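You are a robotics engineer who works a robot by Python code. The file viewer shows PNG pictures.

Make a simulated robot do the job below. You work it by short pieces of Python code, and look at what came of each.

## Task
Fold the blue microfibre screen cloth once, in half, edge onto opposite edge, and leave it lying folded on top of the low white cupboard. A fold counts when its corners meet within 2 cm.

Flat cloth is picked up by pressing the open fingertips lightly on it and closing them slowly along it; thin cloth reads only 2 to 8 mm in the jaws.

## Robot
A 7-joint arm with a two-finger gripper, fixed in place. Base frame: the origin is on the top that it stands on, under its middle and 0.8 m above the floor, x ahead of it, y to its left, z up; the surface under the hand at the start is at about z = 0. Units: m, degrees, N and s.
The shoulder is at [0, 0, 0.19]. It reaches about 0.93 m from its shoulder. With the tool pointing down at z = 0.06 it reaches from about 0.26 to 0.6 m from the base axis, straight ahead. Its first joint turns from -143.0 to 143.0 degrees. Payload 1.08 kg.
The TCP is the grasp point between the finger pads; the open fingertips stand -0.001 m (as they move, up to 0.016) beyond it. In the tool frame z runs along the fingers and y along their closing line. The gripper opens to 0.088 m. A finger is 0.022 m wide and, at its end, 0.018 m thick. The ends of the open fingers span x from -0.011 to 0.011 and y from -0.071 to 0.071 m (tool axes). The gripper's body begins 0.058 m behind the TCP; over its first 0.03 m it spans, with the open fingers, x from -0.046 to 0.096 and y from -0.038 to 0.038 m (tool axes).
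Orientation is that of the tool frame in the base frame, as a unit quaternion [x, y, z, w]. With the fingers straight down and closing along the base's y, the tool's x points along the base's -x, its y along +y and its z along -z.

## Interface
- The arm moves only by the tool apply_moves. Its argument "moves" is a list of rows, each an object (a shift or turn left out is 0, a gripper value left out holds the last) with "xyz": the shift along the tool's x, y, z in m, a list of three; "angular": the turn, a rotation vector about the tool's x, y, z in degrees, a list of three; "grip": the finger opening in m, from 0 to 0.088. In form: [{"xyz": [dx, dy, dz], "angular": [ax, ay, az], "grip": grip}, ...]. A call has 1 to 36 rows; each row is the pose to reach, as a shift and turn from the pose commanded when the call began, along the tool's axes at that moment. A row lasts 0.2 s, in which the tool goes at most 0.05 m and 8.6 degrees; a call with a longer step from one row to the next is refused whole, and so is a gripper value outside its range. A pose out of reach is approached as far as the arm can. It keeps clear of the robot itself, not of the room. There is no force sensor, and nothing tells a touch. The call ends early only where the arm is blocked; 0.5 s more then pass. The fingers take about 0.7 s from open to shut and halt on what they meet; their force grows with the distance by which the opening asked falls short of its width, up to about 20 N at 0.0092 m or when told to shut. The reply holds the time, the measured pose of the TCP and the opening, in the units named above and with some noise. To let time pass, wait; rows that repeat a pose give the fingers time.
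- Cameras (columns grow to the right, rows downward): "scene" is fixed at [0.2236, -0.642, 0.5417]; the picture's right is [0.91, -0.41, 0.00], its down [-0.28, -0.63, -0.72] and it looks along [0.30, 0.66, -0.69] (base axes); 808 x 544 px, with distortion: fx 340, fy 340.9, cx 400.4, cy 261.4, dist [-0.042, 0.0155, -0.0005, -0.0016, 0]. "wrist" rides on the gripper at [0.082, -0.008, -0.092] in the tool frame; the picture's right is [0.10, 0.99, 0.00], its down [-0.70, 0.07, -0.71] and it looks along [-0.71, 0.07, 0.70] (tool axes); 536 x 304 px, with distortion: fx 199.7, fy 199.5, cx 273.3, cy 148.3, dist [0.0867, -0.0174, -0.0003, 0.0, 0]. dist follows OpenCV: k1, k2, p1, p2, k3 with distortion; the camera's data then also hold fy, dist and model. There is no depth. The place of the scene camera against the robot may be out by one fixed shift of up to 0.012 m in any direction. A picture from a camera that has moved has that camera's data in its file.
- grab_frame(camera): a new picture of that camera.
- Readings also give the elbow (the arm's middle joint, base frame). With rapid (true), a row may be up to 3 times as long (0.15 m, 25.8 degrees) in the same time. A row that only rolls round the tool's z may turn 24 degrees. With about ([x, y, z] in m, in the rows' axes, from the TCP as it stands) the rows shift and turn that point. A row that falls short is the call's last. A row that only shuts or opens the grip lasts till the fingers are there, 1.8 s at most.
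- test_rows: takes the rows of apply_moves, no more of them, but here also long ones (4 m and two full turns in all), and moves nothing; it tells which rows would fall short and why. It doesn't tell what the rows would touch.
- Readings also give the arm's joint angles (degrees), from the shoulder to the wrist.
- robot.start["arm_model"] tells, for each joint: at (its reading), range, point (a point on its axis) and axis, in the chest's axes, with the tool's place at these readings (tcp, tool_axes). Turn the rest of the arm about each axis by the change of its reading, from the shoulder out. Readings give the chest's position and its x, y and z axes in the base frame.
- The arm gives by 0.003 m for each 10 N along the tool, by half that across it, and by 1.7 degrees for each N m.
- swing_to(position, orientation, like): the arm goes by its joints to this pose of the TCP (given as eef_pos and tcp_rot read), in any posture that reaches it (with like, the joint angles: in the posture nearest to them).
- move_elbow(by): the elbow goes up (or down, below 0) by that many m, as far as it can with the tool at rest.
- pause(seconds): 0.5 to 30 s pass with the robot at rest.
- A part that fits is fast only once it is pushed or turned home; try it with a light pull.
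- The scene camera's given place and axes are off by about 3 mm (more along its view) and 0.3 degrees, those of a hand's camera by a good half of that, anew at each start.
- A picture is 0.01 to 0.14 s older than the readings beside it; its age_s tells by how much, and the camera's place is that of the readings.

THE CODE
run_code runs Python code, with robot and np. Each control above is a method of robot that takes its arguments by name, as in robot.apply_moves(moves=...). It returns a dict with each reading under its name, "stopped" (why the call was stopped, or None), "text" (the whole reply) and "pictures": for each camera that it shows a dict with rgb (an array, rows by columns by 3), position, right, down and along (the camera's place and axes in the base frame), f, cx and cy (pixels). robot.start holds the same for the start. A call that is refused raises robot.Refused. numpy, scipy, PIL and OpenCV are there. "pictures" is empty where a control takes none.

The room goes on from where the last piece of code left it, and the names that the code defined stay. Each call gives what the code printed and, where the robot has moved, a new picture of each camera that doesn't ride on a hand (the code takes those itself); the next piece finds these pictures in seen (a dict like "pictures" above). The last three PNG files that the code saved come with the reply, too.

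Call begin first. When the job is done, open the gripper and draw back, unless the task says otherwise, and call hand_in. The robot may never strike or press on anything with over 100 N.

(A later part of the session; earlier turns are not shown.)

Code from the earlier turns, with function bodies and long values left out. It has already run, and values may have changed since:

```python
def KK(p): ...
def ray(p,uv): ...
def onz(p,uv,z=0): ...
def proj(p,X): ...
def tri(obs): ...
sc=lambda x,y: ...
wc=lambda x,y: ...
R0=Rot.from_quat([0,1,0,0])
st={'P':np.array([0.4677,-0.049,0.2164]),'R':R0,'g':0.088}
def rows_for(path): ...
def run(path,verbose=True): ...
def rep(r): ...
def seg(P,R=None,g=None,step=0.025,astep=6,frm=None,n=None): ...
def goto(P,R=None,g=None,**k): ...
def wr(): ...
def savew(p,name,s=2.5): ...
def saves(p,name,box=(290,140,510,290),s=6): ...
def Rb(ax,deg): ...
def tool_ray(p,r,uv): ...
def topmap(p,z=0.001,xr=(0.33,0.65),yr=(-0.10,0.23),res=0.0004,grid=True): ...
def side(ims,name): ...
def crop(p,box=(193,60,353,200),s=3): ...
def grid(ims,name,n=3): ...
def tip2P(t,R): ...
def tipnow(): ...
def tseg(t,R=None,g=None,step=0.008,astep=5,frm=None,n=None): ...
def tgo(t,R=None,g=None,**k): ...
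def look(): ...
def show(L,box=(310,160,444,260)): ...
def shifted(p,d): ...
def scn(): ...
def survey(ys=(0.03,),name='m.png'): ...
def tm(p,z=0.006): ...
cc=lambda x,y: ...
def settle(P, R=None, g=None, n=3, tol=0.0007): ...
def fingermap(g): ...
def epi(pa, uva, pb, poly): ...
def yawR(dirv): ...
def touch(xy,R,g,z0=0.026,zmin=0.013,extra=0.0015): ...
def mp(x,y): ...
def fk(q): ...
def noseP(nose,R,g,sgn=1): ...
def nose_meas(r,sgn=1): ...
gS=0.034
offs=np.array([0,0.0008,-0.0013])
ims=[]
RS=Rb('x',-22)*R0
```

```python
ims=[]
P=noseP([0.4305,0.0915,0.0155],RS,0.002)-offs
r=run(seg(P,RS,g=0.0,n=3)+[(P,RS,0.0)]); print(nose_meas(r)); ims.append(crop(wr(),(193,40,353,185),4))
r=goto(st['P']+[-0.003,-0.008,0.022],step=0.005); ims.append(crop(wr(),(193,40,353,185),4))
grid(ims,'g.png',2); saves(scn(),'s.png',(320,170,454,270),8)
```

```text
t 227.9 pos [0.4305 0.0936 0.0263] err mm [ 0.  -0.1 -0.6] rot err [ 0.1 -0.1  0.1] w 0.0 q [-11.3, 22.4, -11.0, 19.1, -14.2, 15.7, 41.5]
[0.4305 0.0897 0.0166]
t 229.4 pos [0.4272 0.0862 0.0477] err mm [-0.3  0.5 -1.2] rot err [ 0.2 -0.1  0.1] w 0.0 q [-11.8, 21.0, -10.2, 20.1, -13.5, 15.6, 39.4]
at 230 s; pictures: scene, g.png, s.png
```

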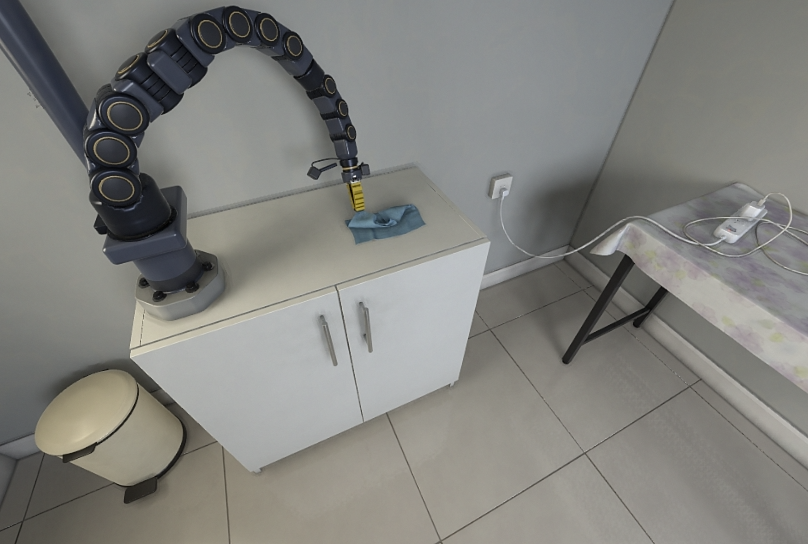

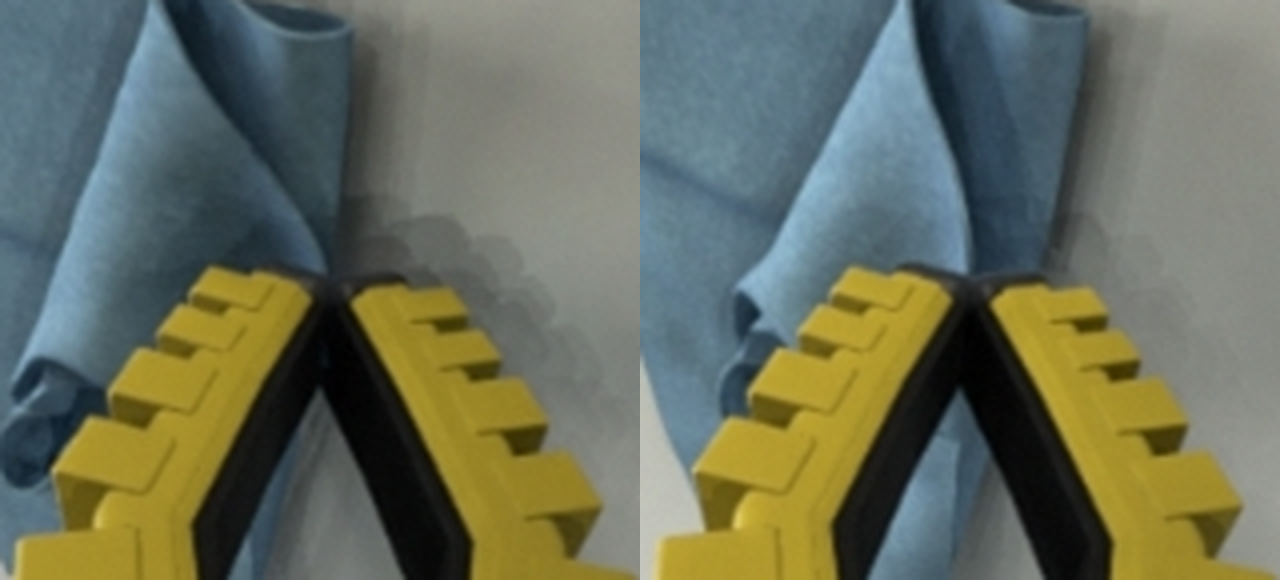

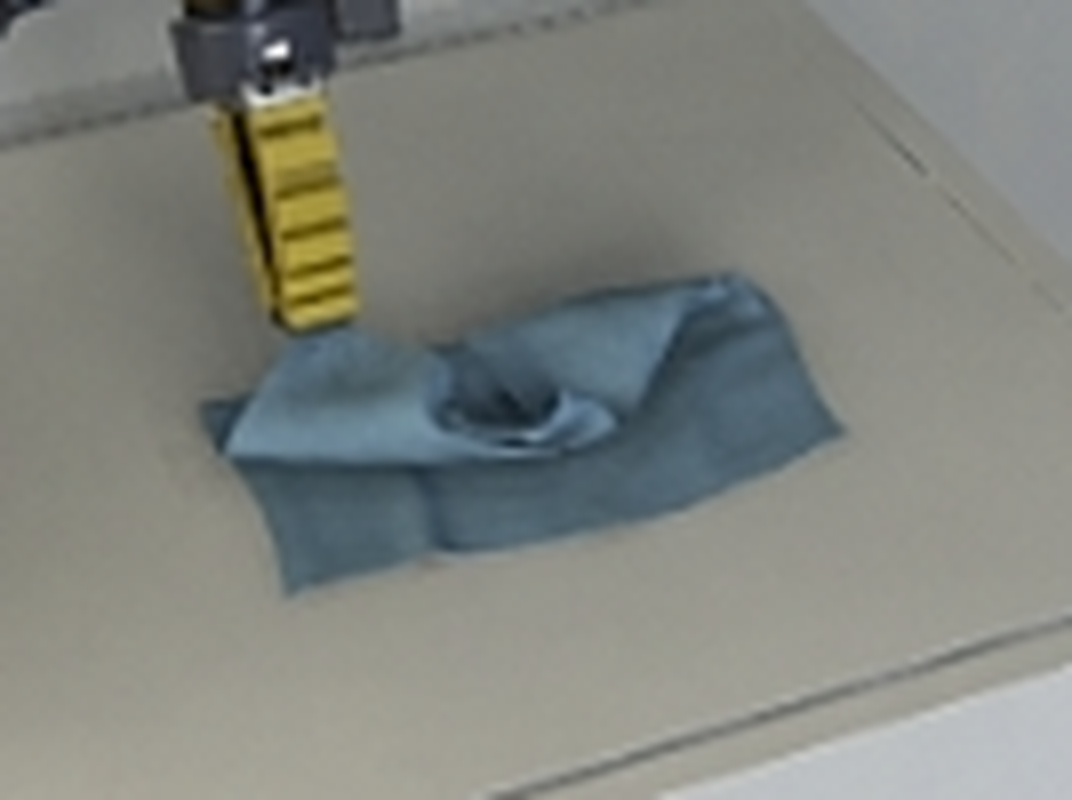

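```python
TIP=np.array([0,0,0.0105])
def Rf(yaw,tilt): return Rb('z',yaw)*Rb('x',tilt)*R0
way=[([0.418,0.064,0.056],Rf(-12,-5)),([0.405,0.040,0.056],Rf(-28,15)),([0.395,0.016,0.042],Rf(-40,32)),([0.390,0.004,0.028],Rf(-45,42))]
print(robot.test_rows(moves=rows_for([(tip2P(t,R),R,0) for t,R in way]))['text'])
L=[]
for i,(t,R) in enumerate(way):
    tgo(t,R,step=0.006); L.append(look())
show(L,(320,170,454,270))
```

```text
every row is in reach
t 231.1 pos [0.4186 0.0661 0.0658] err mm [ 0.4  1.2 -0.7] rot err [ 0.1 -0.2 -0.1] w 0.0 q [-12.1, 18.0, 0.7, 23.7, -9.7, 11.1, 31.2]
t 232.8 pos [0.4032 0.0375 0.0638] err mm [-0.5 -0.1 -2.3] rot err [-0.   0.2  0. ] w 0.0 q [-5.6, 16.2, 13.4, 27.8, -11.5, 4.7, 23.4]
t 234.4 pos [0.3912 0.0139 0.0494] err mm [-0.2  2.2 -1.5] rot err [ 0.3  0.1 -0.1] w 0.0 q [4.8, 16.9, 27.1, 30.9, -21.6, -0.6, 11.5]
t 236.0 pos [0.3856 0.0002 0.0347] err mm [ 0.6  1.2 -1.1] rot err [-0.2 -0.2 -0.1] w 0.0 q [10.3, 19.0, 36.7, 31.7, -52.8, -1.9, 22.5]
at 236 s; pictures: scene, s.png, g.png
```

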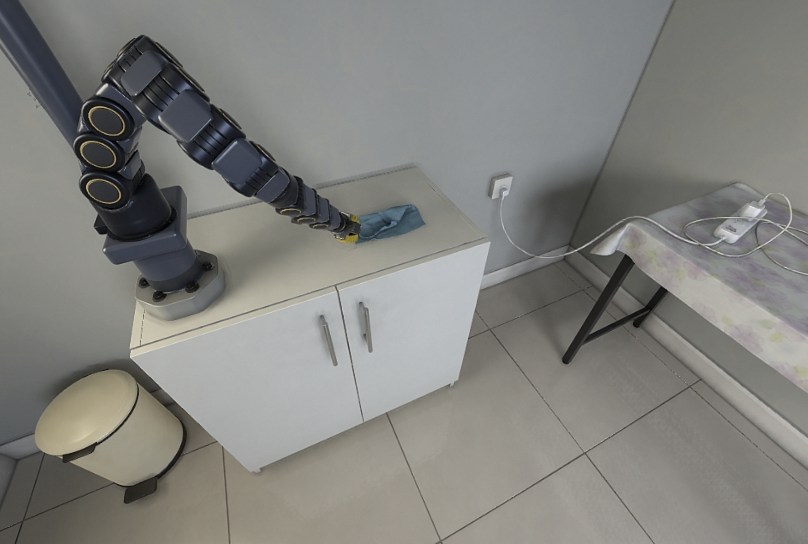

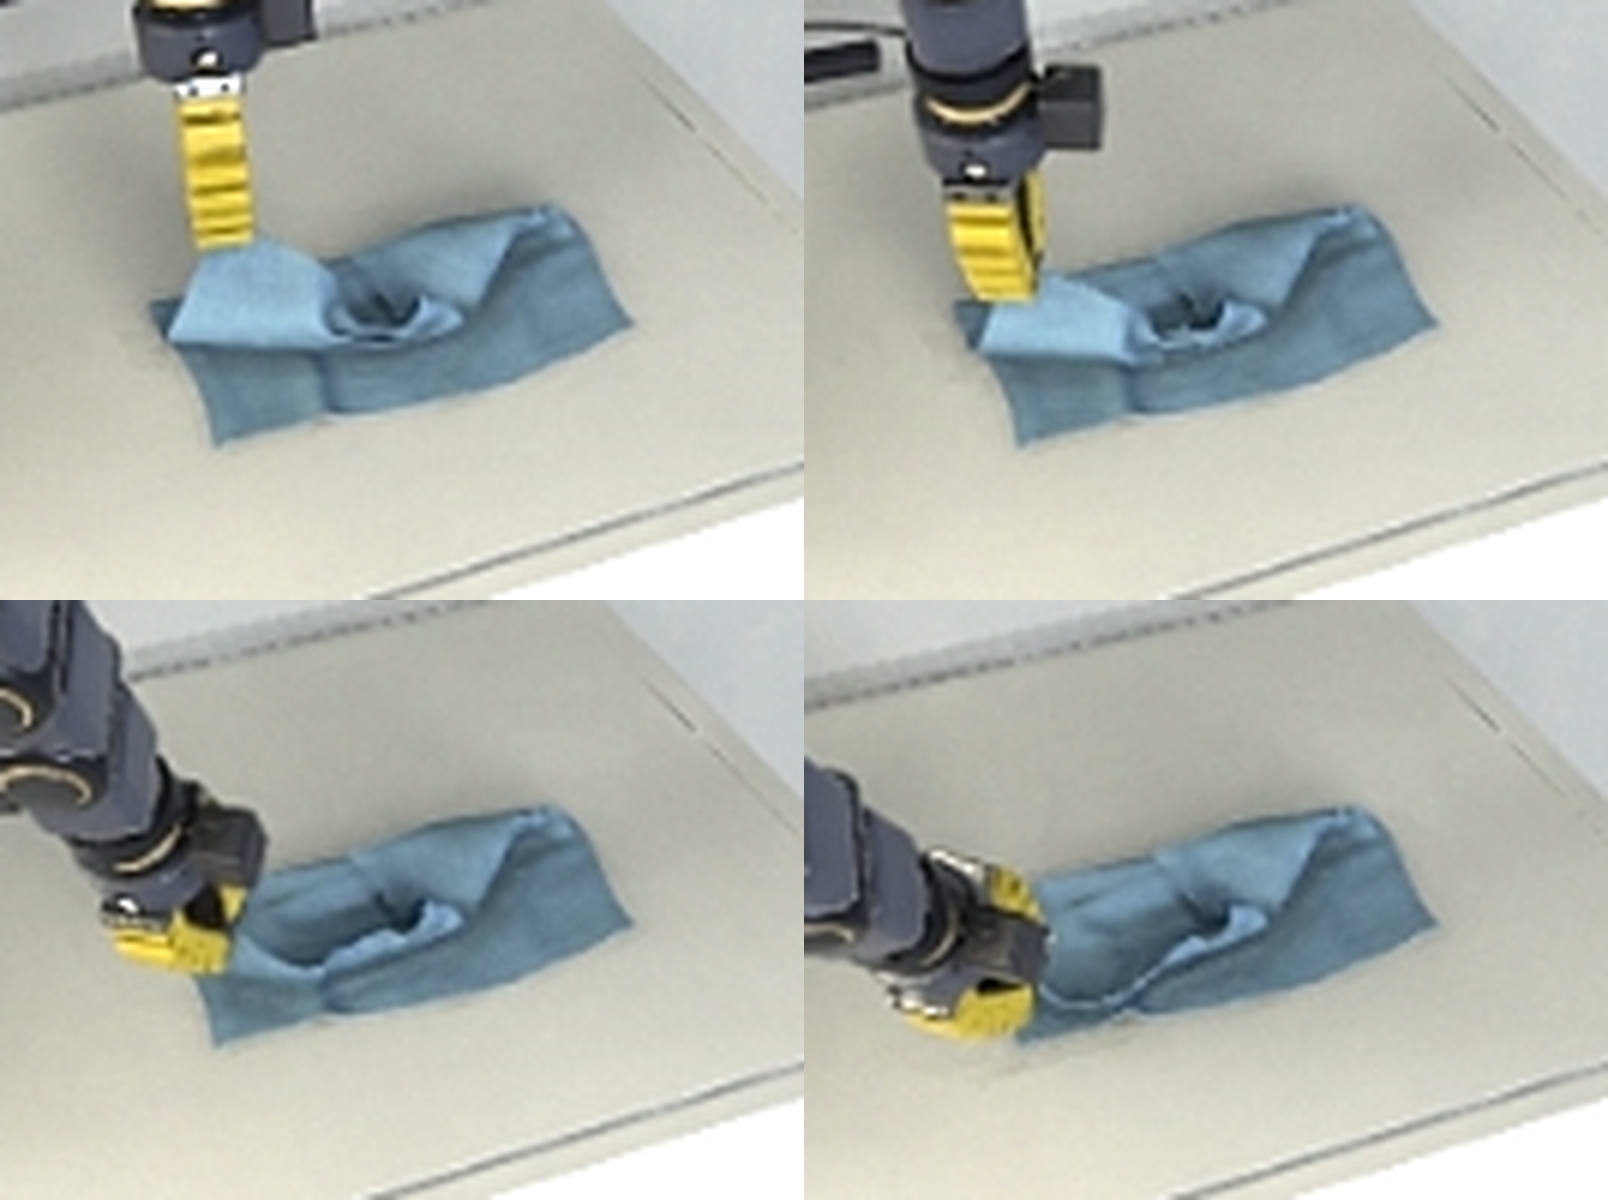

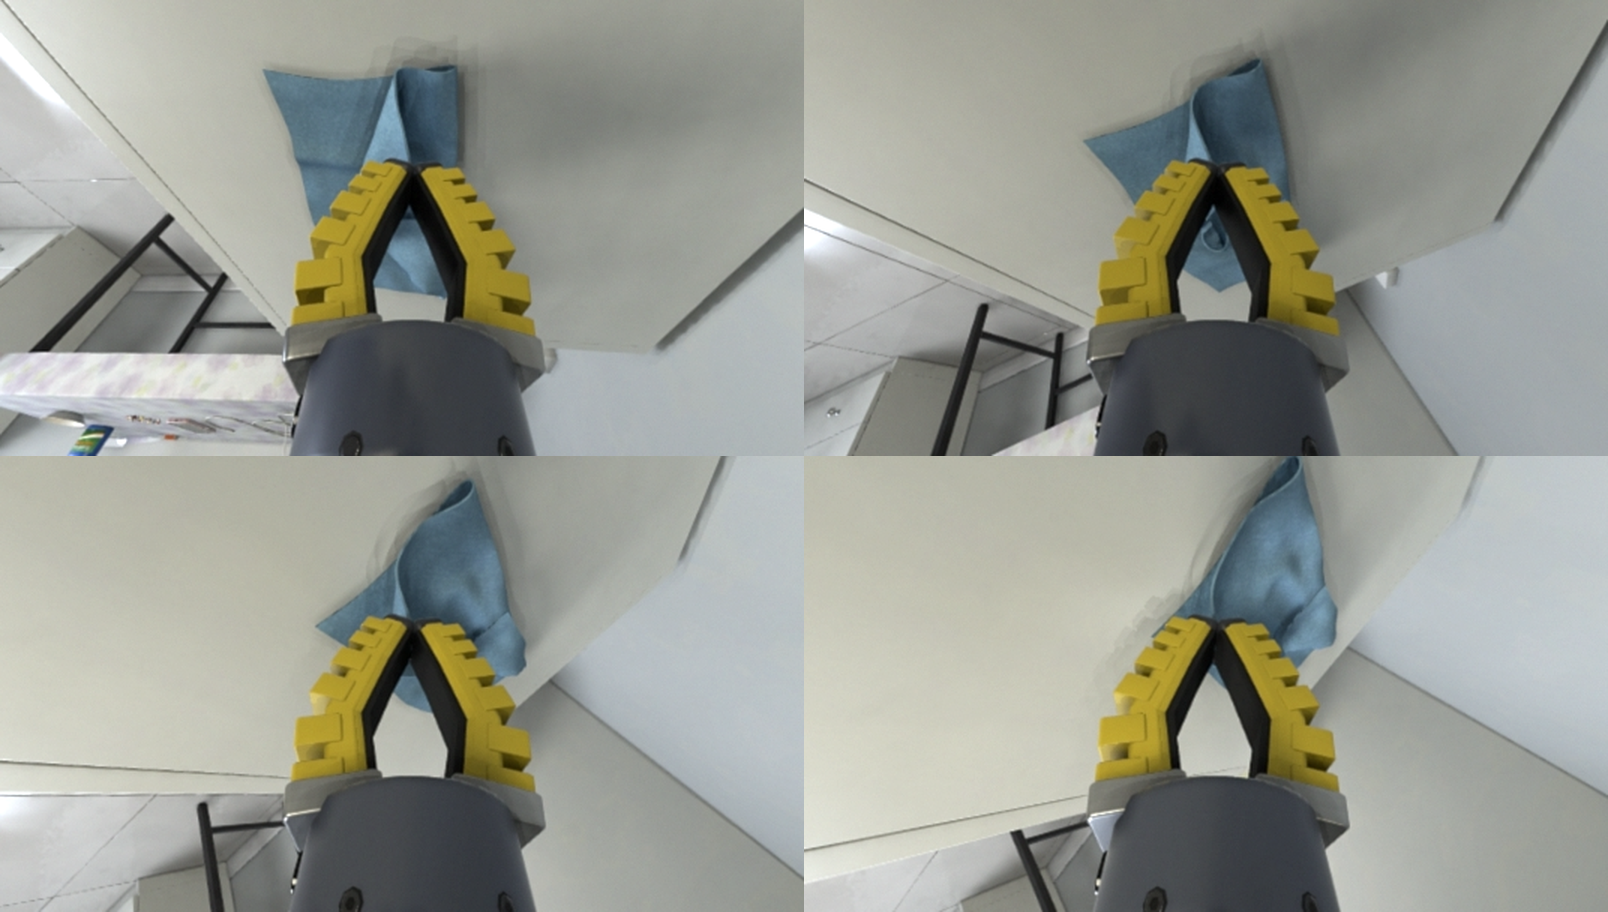

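```python
L=[]
tgo([0.386,-0.004,0.019],Rf(-45,36),step=0.004); L.append(look())
tgo([0.382,-0.009,0.0165],Rf(-45,34),step=0.003); L.append(look())
show(L,(320,170,454,270))
```

```text
t 237.0 pos [ 0.3828 -0.0071  0.0274] err mm [ 1.2  1.3 -0.1] rot err [ 0.1 -0.2  0.1] w 0.0 q [11.2, 18.9, 27.8, 31.6, -52.2, -3.4, 36.7]
t 238.1 pos [ 0.3794 -0.011   0.0248] err mm [ 1.6  2.2 -0.4] rot err [-0.1  0.1  0. ] w 0.0 q [12.1, 18.9, 24.7, 31.8, -48.7, -3.9, 37.7]
at 238 s; pictures: scene, s.png, g.png
```

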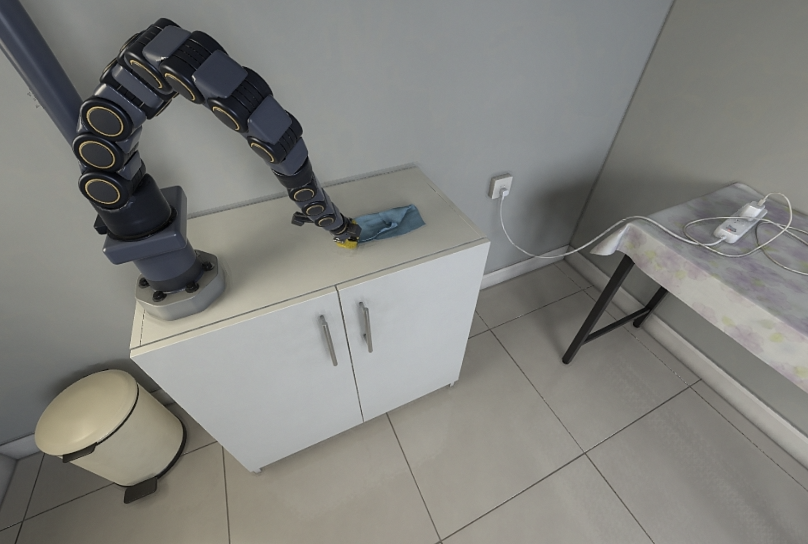

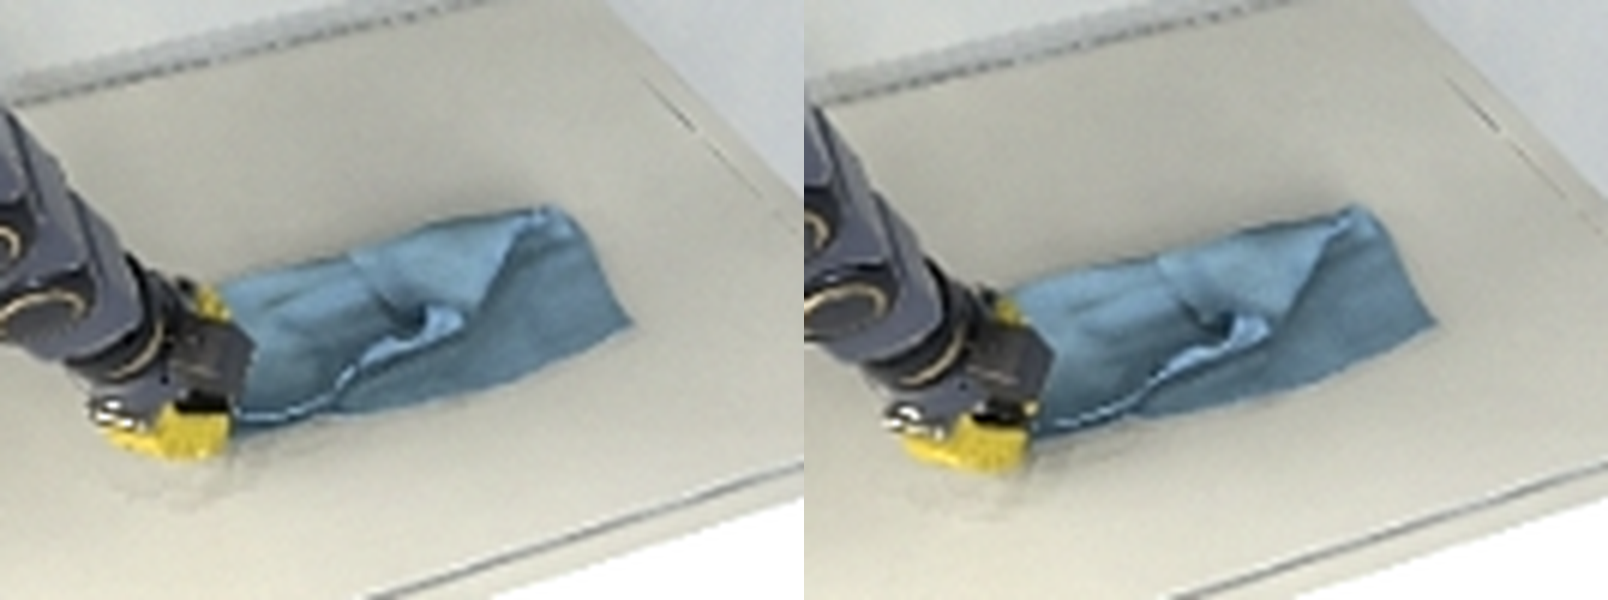

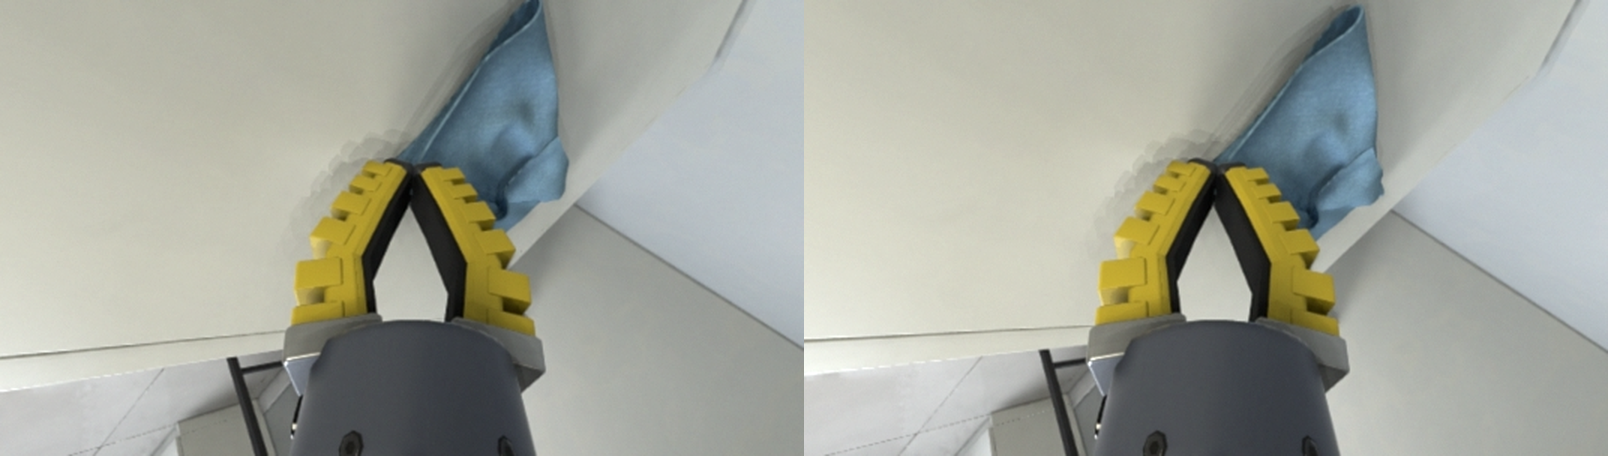

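```python
R=st['R']; n0=tipnow()
run(seg(noseP(n0,R,0.018,-1),g=0.018,n=4)+[(noseP(n0,R,0.018,-1),R,0.018)]*2)
a=wr()
goto(st['P']+[-0.016,-0.016,0.001],step=0.005)
goto(st['P']+[0,0,0.04],step=0.015)
def survey():
    goto([st['P'][0],st['P'][1],max(st['P'][2],0.07)],step=0.015)
    goto([0.46,0.03,0.105],Rb('y',22)*R0,0.088,astep=8); robot.pause(seconds=0.5); return wr()
v1=survey()
goto([0.49,0.08,0.06],Rb('z',-90)*R0,astep=8); robot.pause(seconds=0.5); c3=wr()
crop(c3,(113,0,433,220),4).save('w1.png')
side([tm(v1,0.006),tm(c3,0.006)],'m.png'); saves(scn(),'s.png',(320,170,454,270),8)
```

```text
t 239.3 pos [ 0.3818 -0.0064  0.029 ] err mm [-1.3  1.5 -1.2] rot err [-0.1  0.1 -0.1] w 0.0195 q [10.7, 18.6, 24.9, 31.7, -47.8, -3.6, 38.3]
t 240.8 pos [ 0.3688 -0.0229  0.0307] err mm [ 1.7  1.  -0.5] rot err [-0.1  0.1 -0.1] w 0.0195 q [16.4, 18.4, 23.5, 32.5, -48.7, -3.8, 36.5]
t 241.9 pos [ 0.3672 -0.0233  0.0718] err mm [0.1 0.6 0.6] rot err [-0.1  0.1 -0.1] w 0.0195 q [18.6, 15.6, 21.9, 33.5, -45.4, -2.5, 37.8]
t 242.1 pos [ 0.3672 -0.0233  0.0716] err mm [0.1 0.6 0.4] rot err [-0.1  0.1 -0.1] w 0.0195 q [18.5, 15.6, 21.9, 33.5, -45.4, -2.5, 37.7]
t 244.6 pos [0.4605 0.0291 0.1053] err mm [ 0.5 -0.9  0.3] rot err [ 0.1  0.  -0. ] w 0.088 q [-30.0, 24.5, 19.1, 7.8, -11.8, 31.4, -3.6]
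t 247.8 pos [0.4917 0.0795 0.0584] err mm [ 1.7 -0.5 -1.6] rot err [ 0.   0.  -0.2] w 0.088 q [-49.1, 22.8, 30.0, 11.0, -21.9, 19.7, 92.8]
at 248 s; pictures: scene, w1.png, m.png, s.png
```

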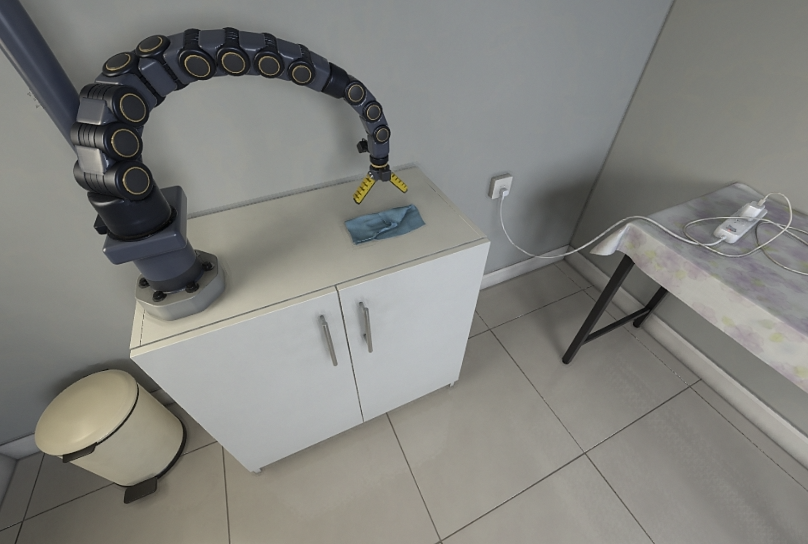

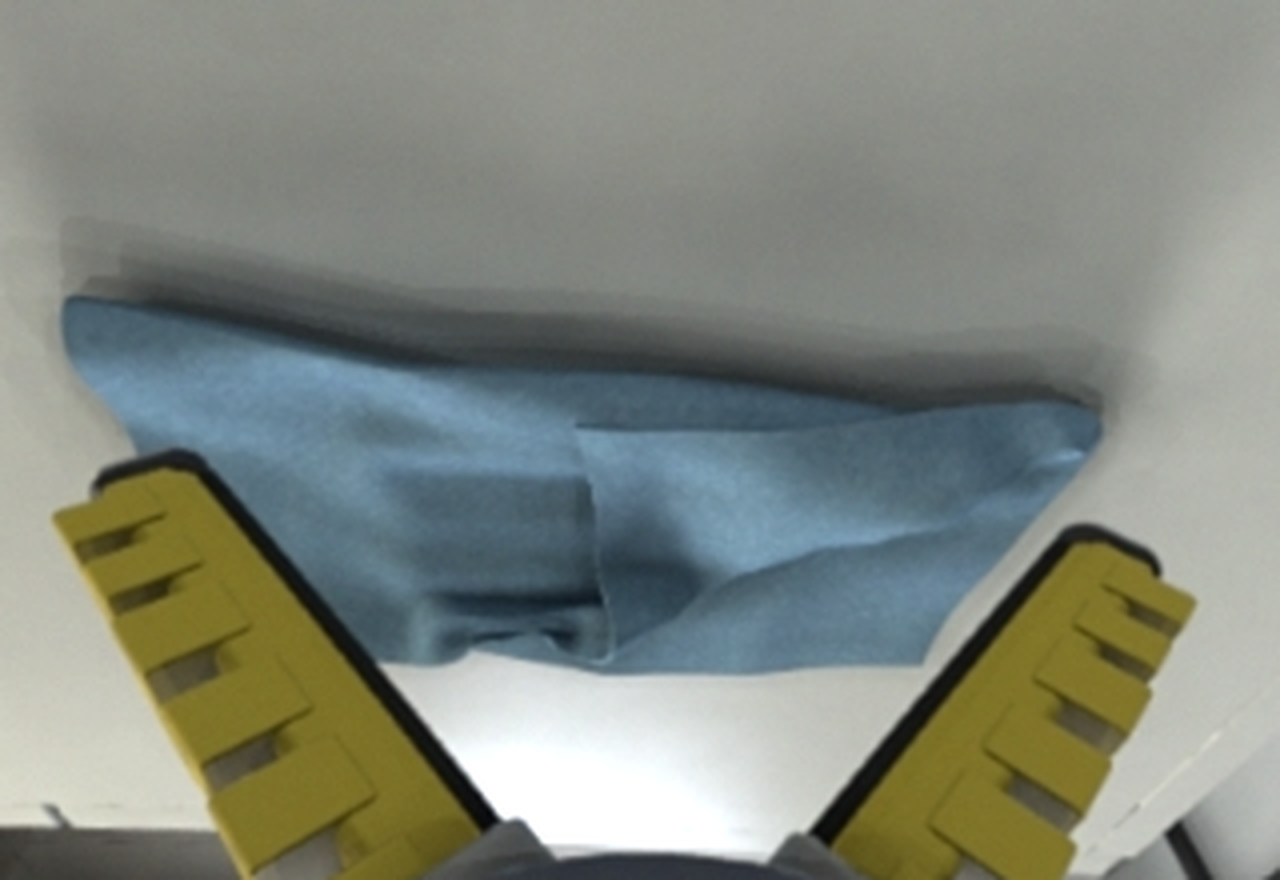

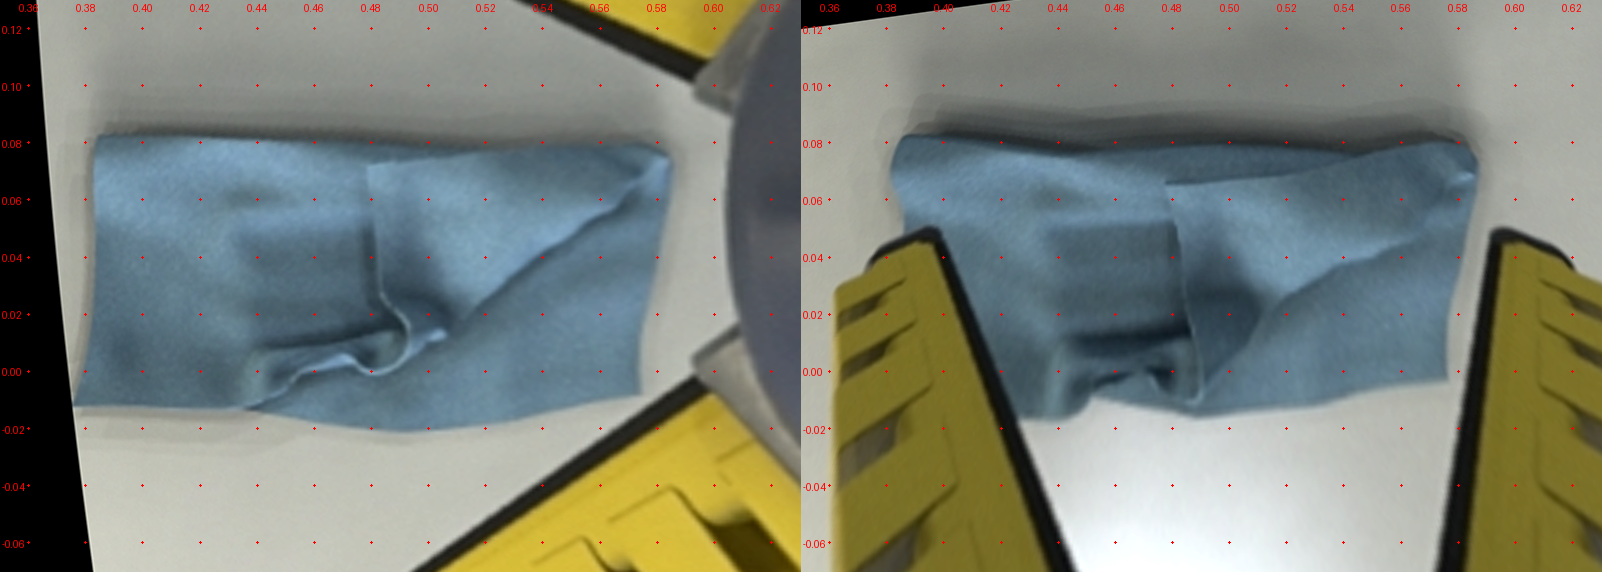

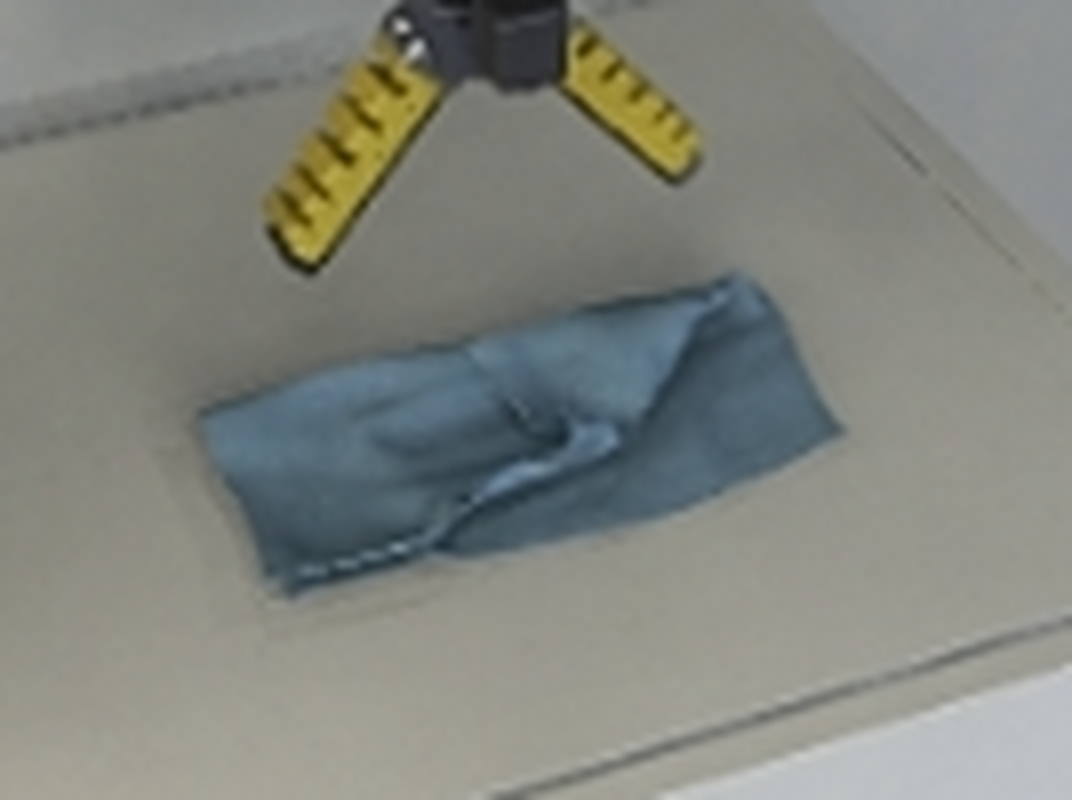

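```python
print(st['last']['elbow'])
goto([0.49,0.04,0.12],R0,0.0,astep=8)
print(st['last']['elbow'])
r=robot.swing_to(position=[0.49,0.02,0.13],orientation=[0,1,0,0],like=[-2.5,18,0,17,0,18,2.5]); print(r['text'])
st['P']=np.array([0.49,0.02,0.13]); st['R']=R0
for yaw,tilt in ((0,0),(0,20),(0,35),(20,10),(20,20),(20,30),(45,10),(45,20)):
    R=Rf(yaw,tilt); print(yaw,tilt,robot.test_rows(moves=rows_for([(tip2P([0.575,-0.008,0.016],R),R,0)]))['text'])
```

```text
[0.3403, 0.0744, 0.3842]
t 251.2 pos [0.4902 0.0398 0.1179] err mm [ 0.2 -0.2 -2.1] rot err [ 0.1  0.  -0. ] w 0.0 q [-28.9, 18.6, 20.5, 15.5, -25.8, 19.3, 7.6]
[0.3439, 0.0216, 0.4499]
clock: 253.4
eef_pos: [0.4899, 0.0195, 0.1297]
tcp_rot: [0.0, 1.0, -0.002, 0.001]
width: 0.0
joint angles: [-10.9, 18.2, 7.5, 17.6, -10.9, 18.2, 4.8]
elbow: [0.3506, 0.0087, 0.4662]
chest position: [0.0003, -0.0016, 0.2745]
chest axes: [[1.0, 0.0, 0.0], [0.0, 1.0, 0.0], [0.0, 0.0, 1.0]]
0 0 every row is in reach
0 20 every row is in reach
0 35 every row is in reach
20 10 every row is in reach
20 20 would fall short: row 1 (row 1: the arm can't take that pose from this posture; short by 0.007 m and 1.0 degrees; no clear posture reaches the last pose from here; it does with the tool turned by [-14.0, -5.0, 0.0] degrees about the base axes)
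20 30 would fall short: row 1 (row 1: joint 2 at its end (1 is at the shoulder); short by 0.022 m and 5.0 degrees; no clear posture reaches the last pose from here; it does with the tool turned by [-14.0, -5.0, 0.0] degrees about the base axes)
45 10 every row is in reach
45 20 would fall short: row 1 (row 1: joint 2 at its end (1 is at the shoulder); short by 0.025 m and 8.0 degrees; no clear posture reaches the last pose from here; it does with the tool turned by [-11.0, -11.0, 0.0] degrees about the base axes)
at 253 s; pictures: scene
```

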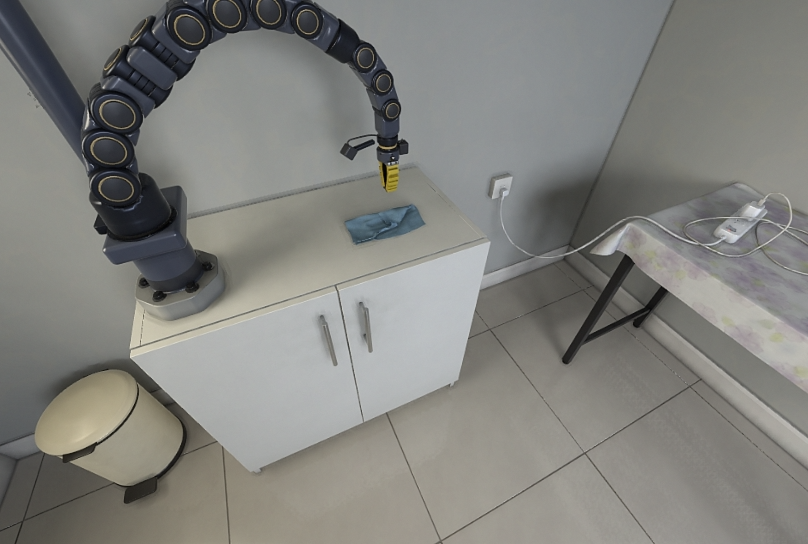

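```python
RP=Rb('z',-62)*R0; d=RP.apply([1,0,0]); print(d)
p0=np.array([0.524,0.002,0.0215])
goto(p0+[0,0,0.04],RP,0.0,astep=8)
goto(p0,step=0.006)
ims=[crop(wr(),(173,0,373,180),2.6)]; ss=[crop(scn(),(330,180,440,255),5)]
for s_ in (0.02,0.032):
    goto(p0+d*s_,step=0.004); ims.append(crop(wr(),(173,0,373,180),2.6)); ss.append(crop(scn(),(330,180,440,255),5))
grid(ims,'g.png',3); grid(ss,'s.png',3)
```

```text
[-0.4695  0.8829  0.    ]
t 255.4 pos [0.5219 0.0033 0.0625] err mm [-2.1  1.3  1. ] rot err [ 0.3  0.2 -0.3] w 0.0 q [-10.6, 23.4, 8.2, 13.5, -6.5, 18.4, 61.1]
t 257.1 pos [0.5229 0.0007 0.0204] err mm [-1.1 -1.3 -1.1] rot err [ 0.2  0.1 -0.2] w 0.0 q [-10.9, 25.4, 8.4, 12.9, -4.8, 17.2, 59.7]
t 258.4 pos [0.5148 0.0208 0.0224] err mm [0.2 1.1 0.9] rot err [ 0.1 -0.1 -0.2] w 0.0 q [-11.9, 24.8, 7.8, 14.0, -5.3, 16.4, 62.4]
t 259.5 pos [0.5104 0.0298 0.022 ] err mm [ 1.4 -0.5  0.5] rot err [ 0.1 -0.1 -0.2] w 0.0 q [-12.4, 24.4, 7.5, 14.7, -5.5, 15.9, 64.0]
at 260 s; pictures: scene, g.png, s.png
```

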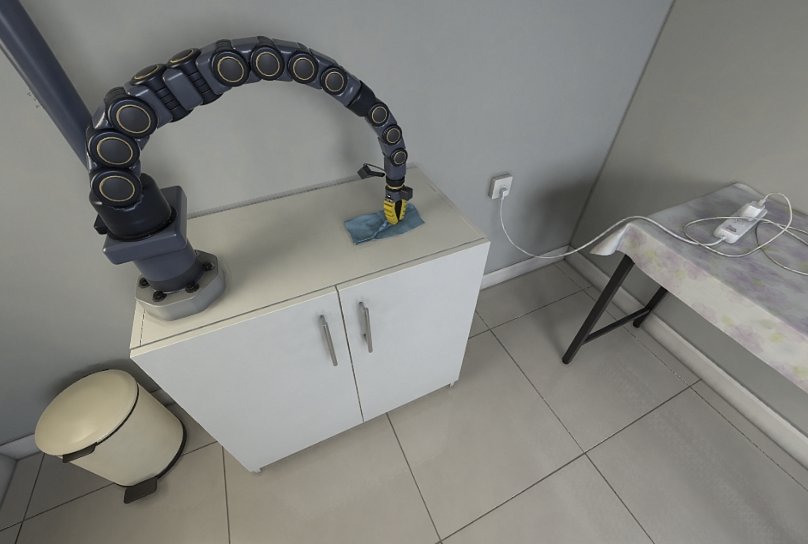

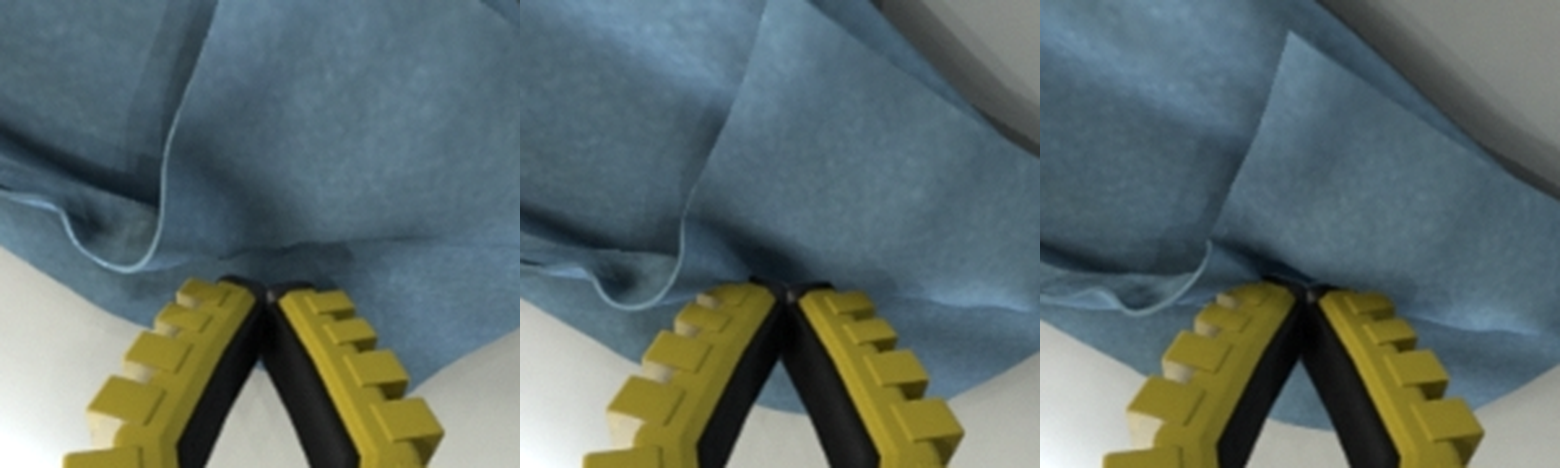

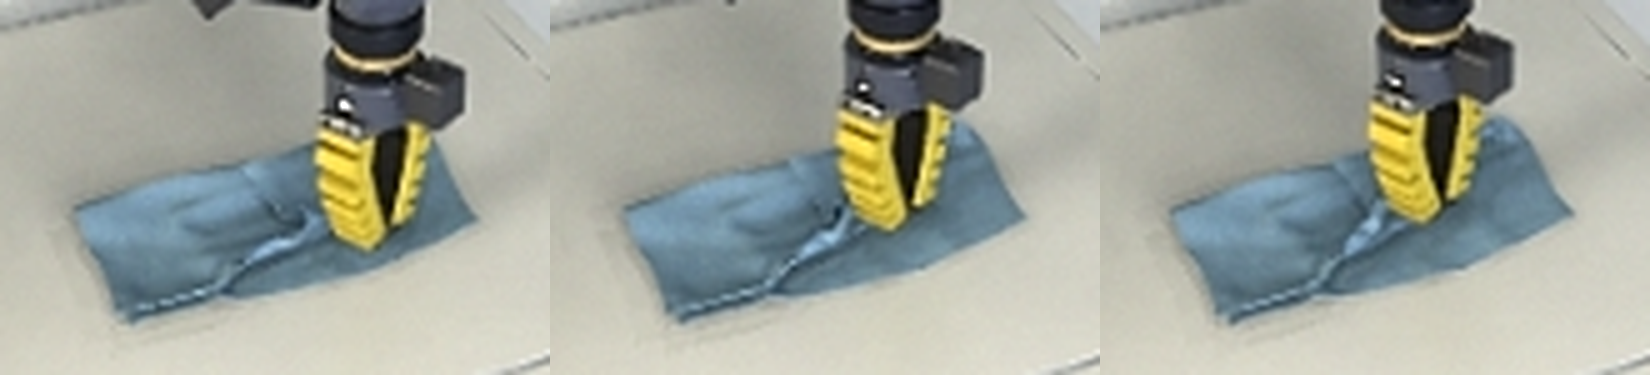

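```python
goto(st['P']+[0,0,0.04],step=0.006)
goto([0.49,0.08,0.06],Rb('z',-90)*R0,0.088,astep=8); robot.pause(seconds=0.5); c3=wr()
goto([0.47,0.075,0.06],R0,astep=8); robot.pause(seconds=0.5); c1=wr()
v1=survey()
crop(c1,(113,0,433,220),4).save('w0.png');crop(c3,(113,0,433,220),4).save('w1.png')
side([tm(v1,0.006),tm(c3,0.006)],'m.png')
```

```text
t 261.4 pos [0.5086 0.0302 0.062 ] err mm [-0.4 -0.1  0.5] rot err [ 0.2  0.1 -0.2] w 0.0 q [-11.9, 22.5, 7.1, 15.3, -6.8, 17.0, 65.1]
t 262.5 pos [0.4896 0.0815 0.0623] err mm [-0.4  1.5  2.3] rot err [ 0.1 -0.1 -0. ] w 0.0878 q [-14.5, 21.5, 4.5, 17.1, -5.4, 15.6, 100.0]
t 265.8 pos [0.4699 0.0741 0.0594] err mm [-0.1 -0.9 -0.6] rot err [ 0.  -0.3  0. ] w 0.0878 q [-17.4, 20.5, 7.9, 19.1, -11.3, 13.9, 11.8]
t 267.0 pos [0.4704 0.0757 0.0698] err mm [ 0.4  0.7 -0.2] rot err [ 0.  -0.2 -0.2] w 0.0878 q [-17.3, 20.0, 7.7, 19.1, -11.3, 14.3, 12.3]
t 268.0 pos [0.4612 0.0324 0.1055] err mm [1.2 2.4 0.5] rot err [-0.1  0.   0. ] w 0.0878 q [-17.2, 23.7, 10.3, 10.2, -7.0, 29.7, 0.4]
at 268 s; pictures: scene, w0.png, w1.png, m.png
```

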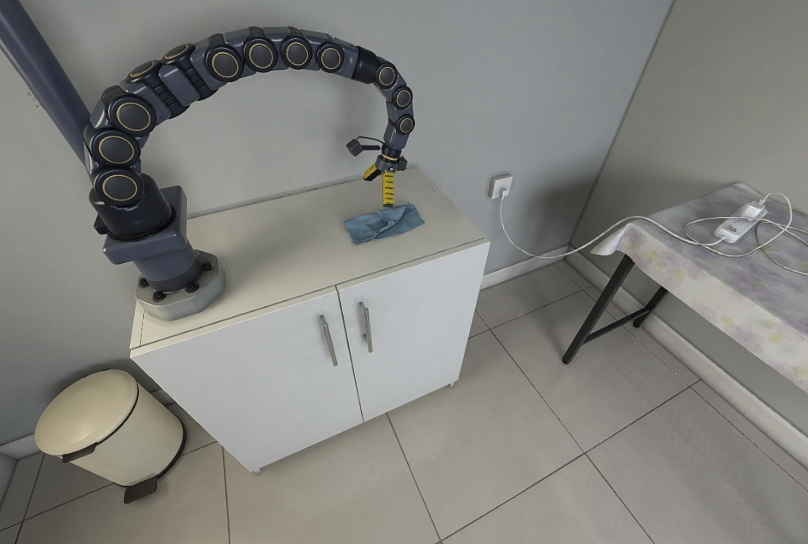

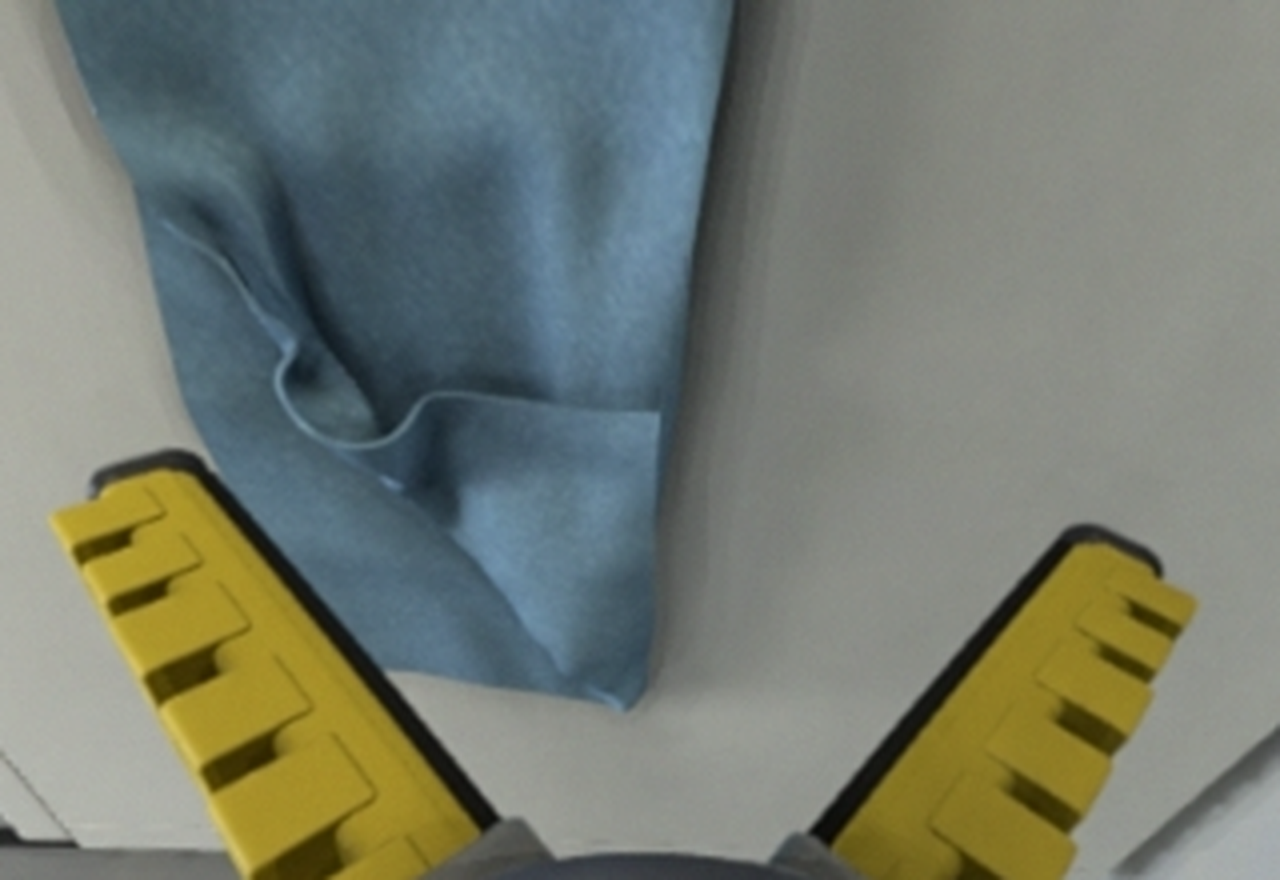

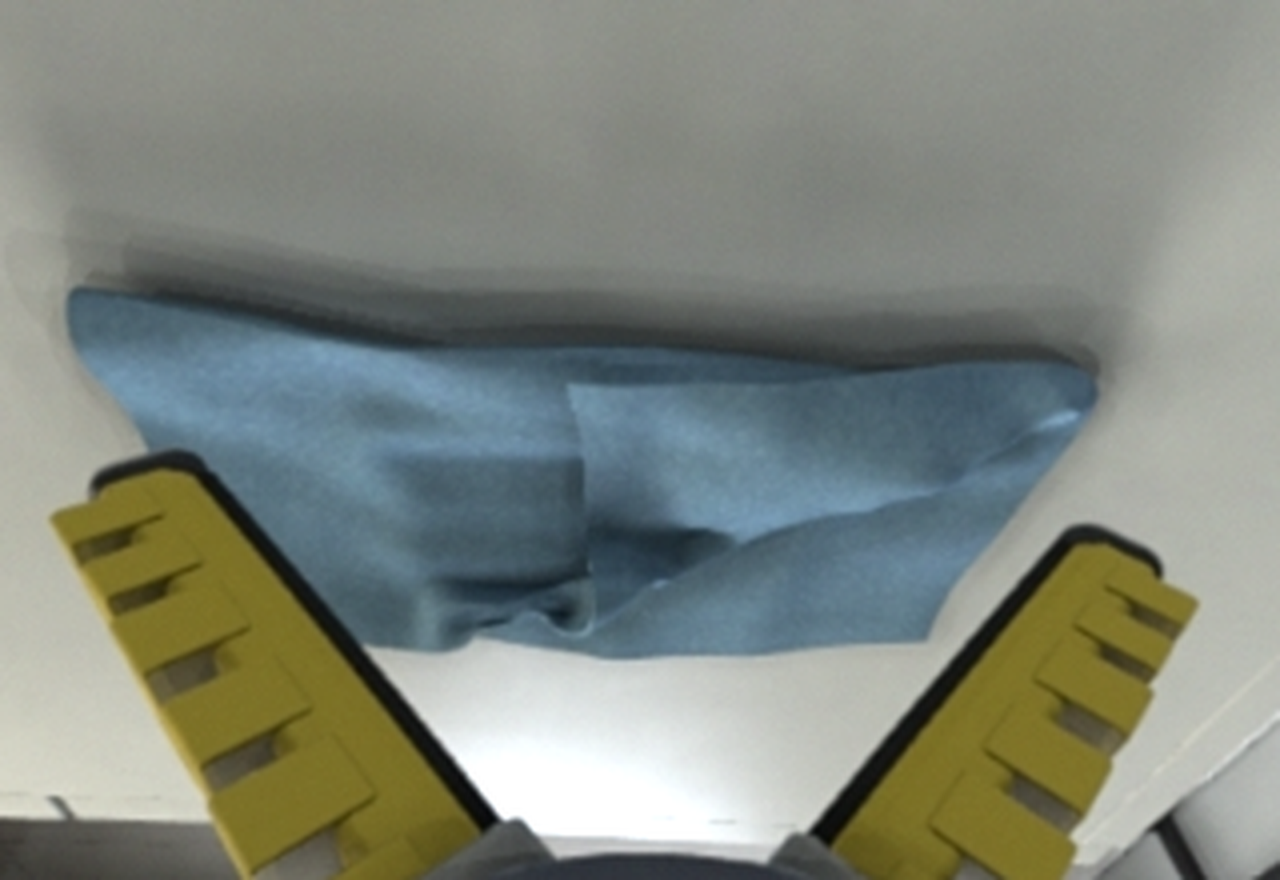

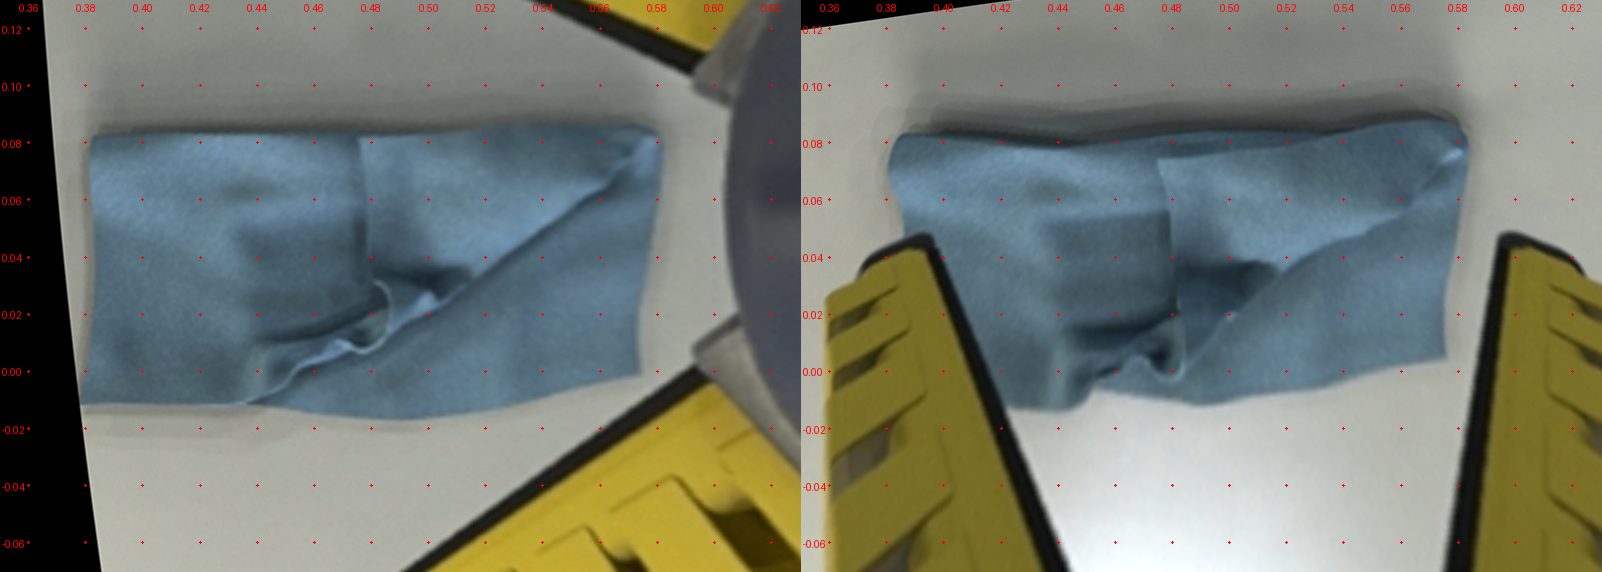

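```python
Rt=Rf(18,2.0); d=Rb('z',18).apply([0,1,0]); print(Rt.apply([0,1,0]))
c0_=np.array([0.506,0.030,0])
goto(c0_+[0,0,0.06],Rt,0.02,astep=8)
touch(c0_[:2],Rt,0.02,z0=0.024,extra=0.002)
zc=st['P'][2]
ims=[crop(wr(),(173,20,373,200),2.6)]; ss=[crop(scn(),(330,180,440,255),5)]
for k in (1,2):
    run(seg(c0_+d*0.004*k+[0,0,zc],g=0.02+0.008*k,n=3)); ims.append(crop(wr(),(173,20,373,200),2.6)); ss.append(crop(scn(),(330,180,440,255),5))
grid(ims,'g.png',3); grid(ss,'s.png',3)
```

```text
[-0.3088  0.9505  0.0349]
t 269.7 pos [0.5055 0.0321 0.0596] err mm [-0.5  2.1 -0.4] rot err [0.1 0.  0.1] w 0.0218 q [-15.1, 22.5, 10.3, 15.2, -7.5, 17.2, -17.3]
t 271.1 pos [0.5068 0.0308 0.024 ] err mm [0.8 0.8 0. ] rot err [-0.  -0.1  0.1] w 0.0218 q [-15.6, 24.3, 10.6, 14.5, -5.6, 16.3, -18.9]
t 273.9 pos [0.5054 0.0283 0.0188] err mm [-0.6 -1.7  2.3] rot err [0.1 0.  0.1] w 0.0225 q [-15.6, 24.6, 10.6, 14.5, -5.2, 16.0, -19.3]
t 275.4 pos [0.5053 0.0329 0.0172] err mm [ 0.5 -0.9  0.7] rot err [0.1 0.  0.1] w 0.0301 q [-15.8, 24.6, 10.5, 14.5, -5.1, 16.0, -19.0]
t 276.7 pos [0.5042 0.0376 0.0176] err mm [ 0.7 -0.   1.1] rot err [ 0.  -0.2 -0.1] w 0.0376 q [-16.0, 24.5, 10.2, 14.8, -5.4, 15.7, -18.0]
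at 277 s; pictures: scene, g.png, s.png
```

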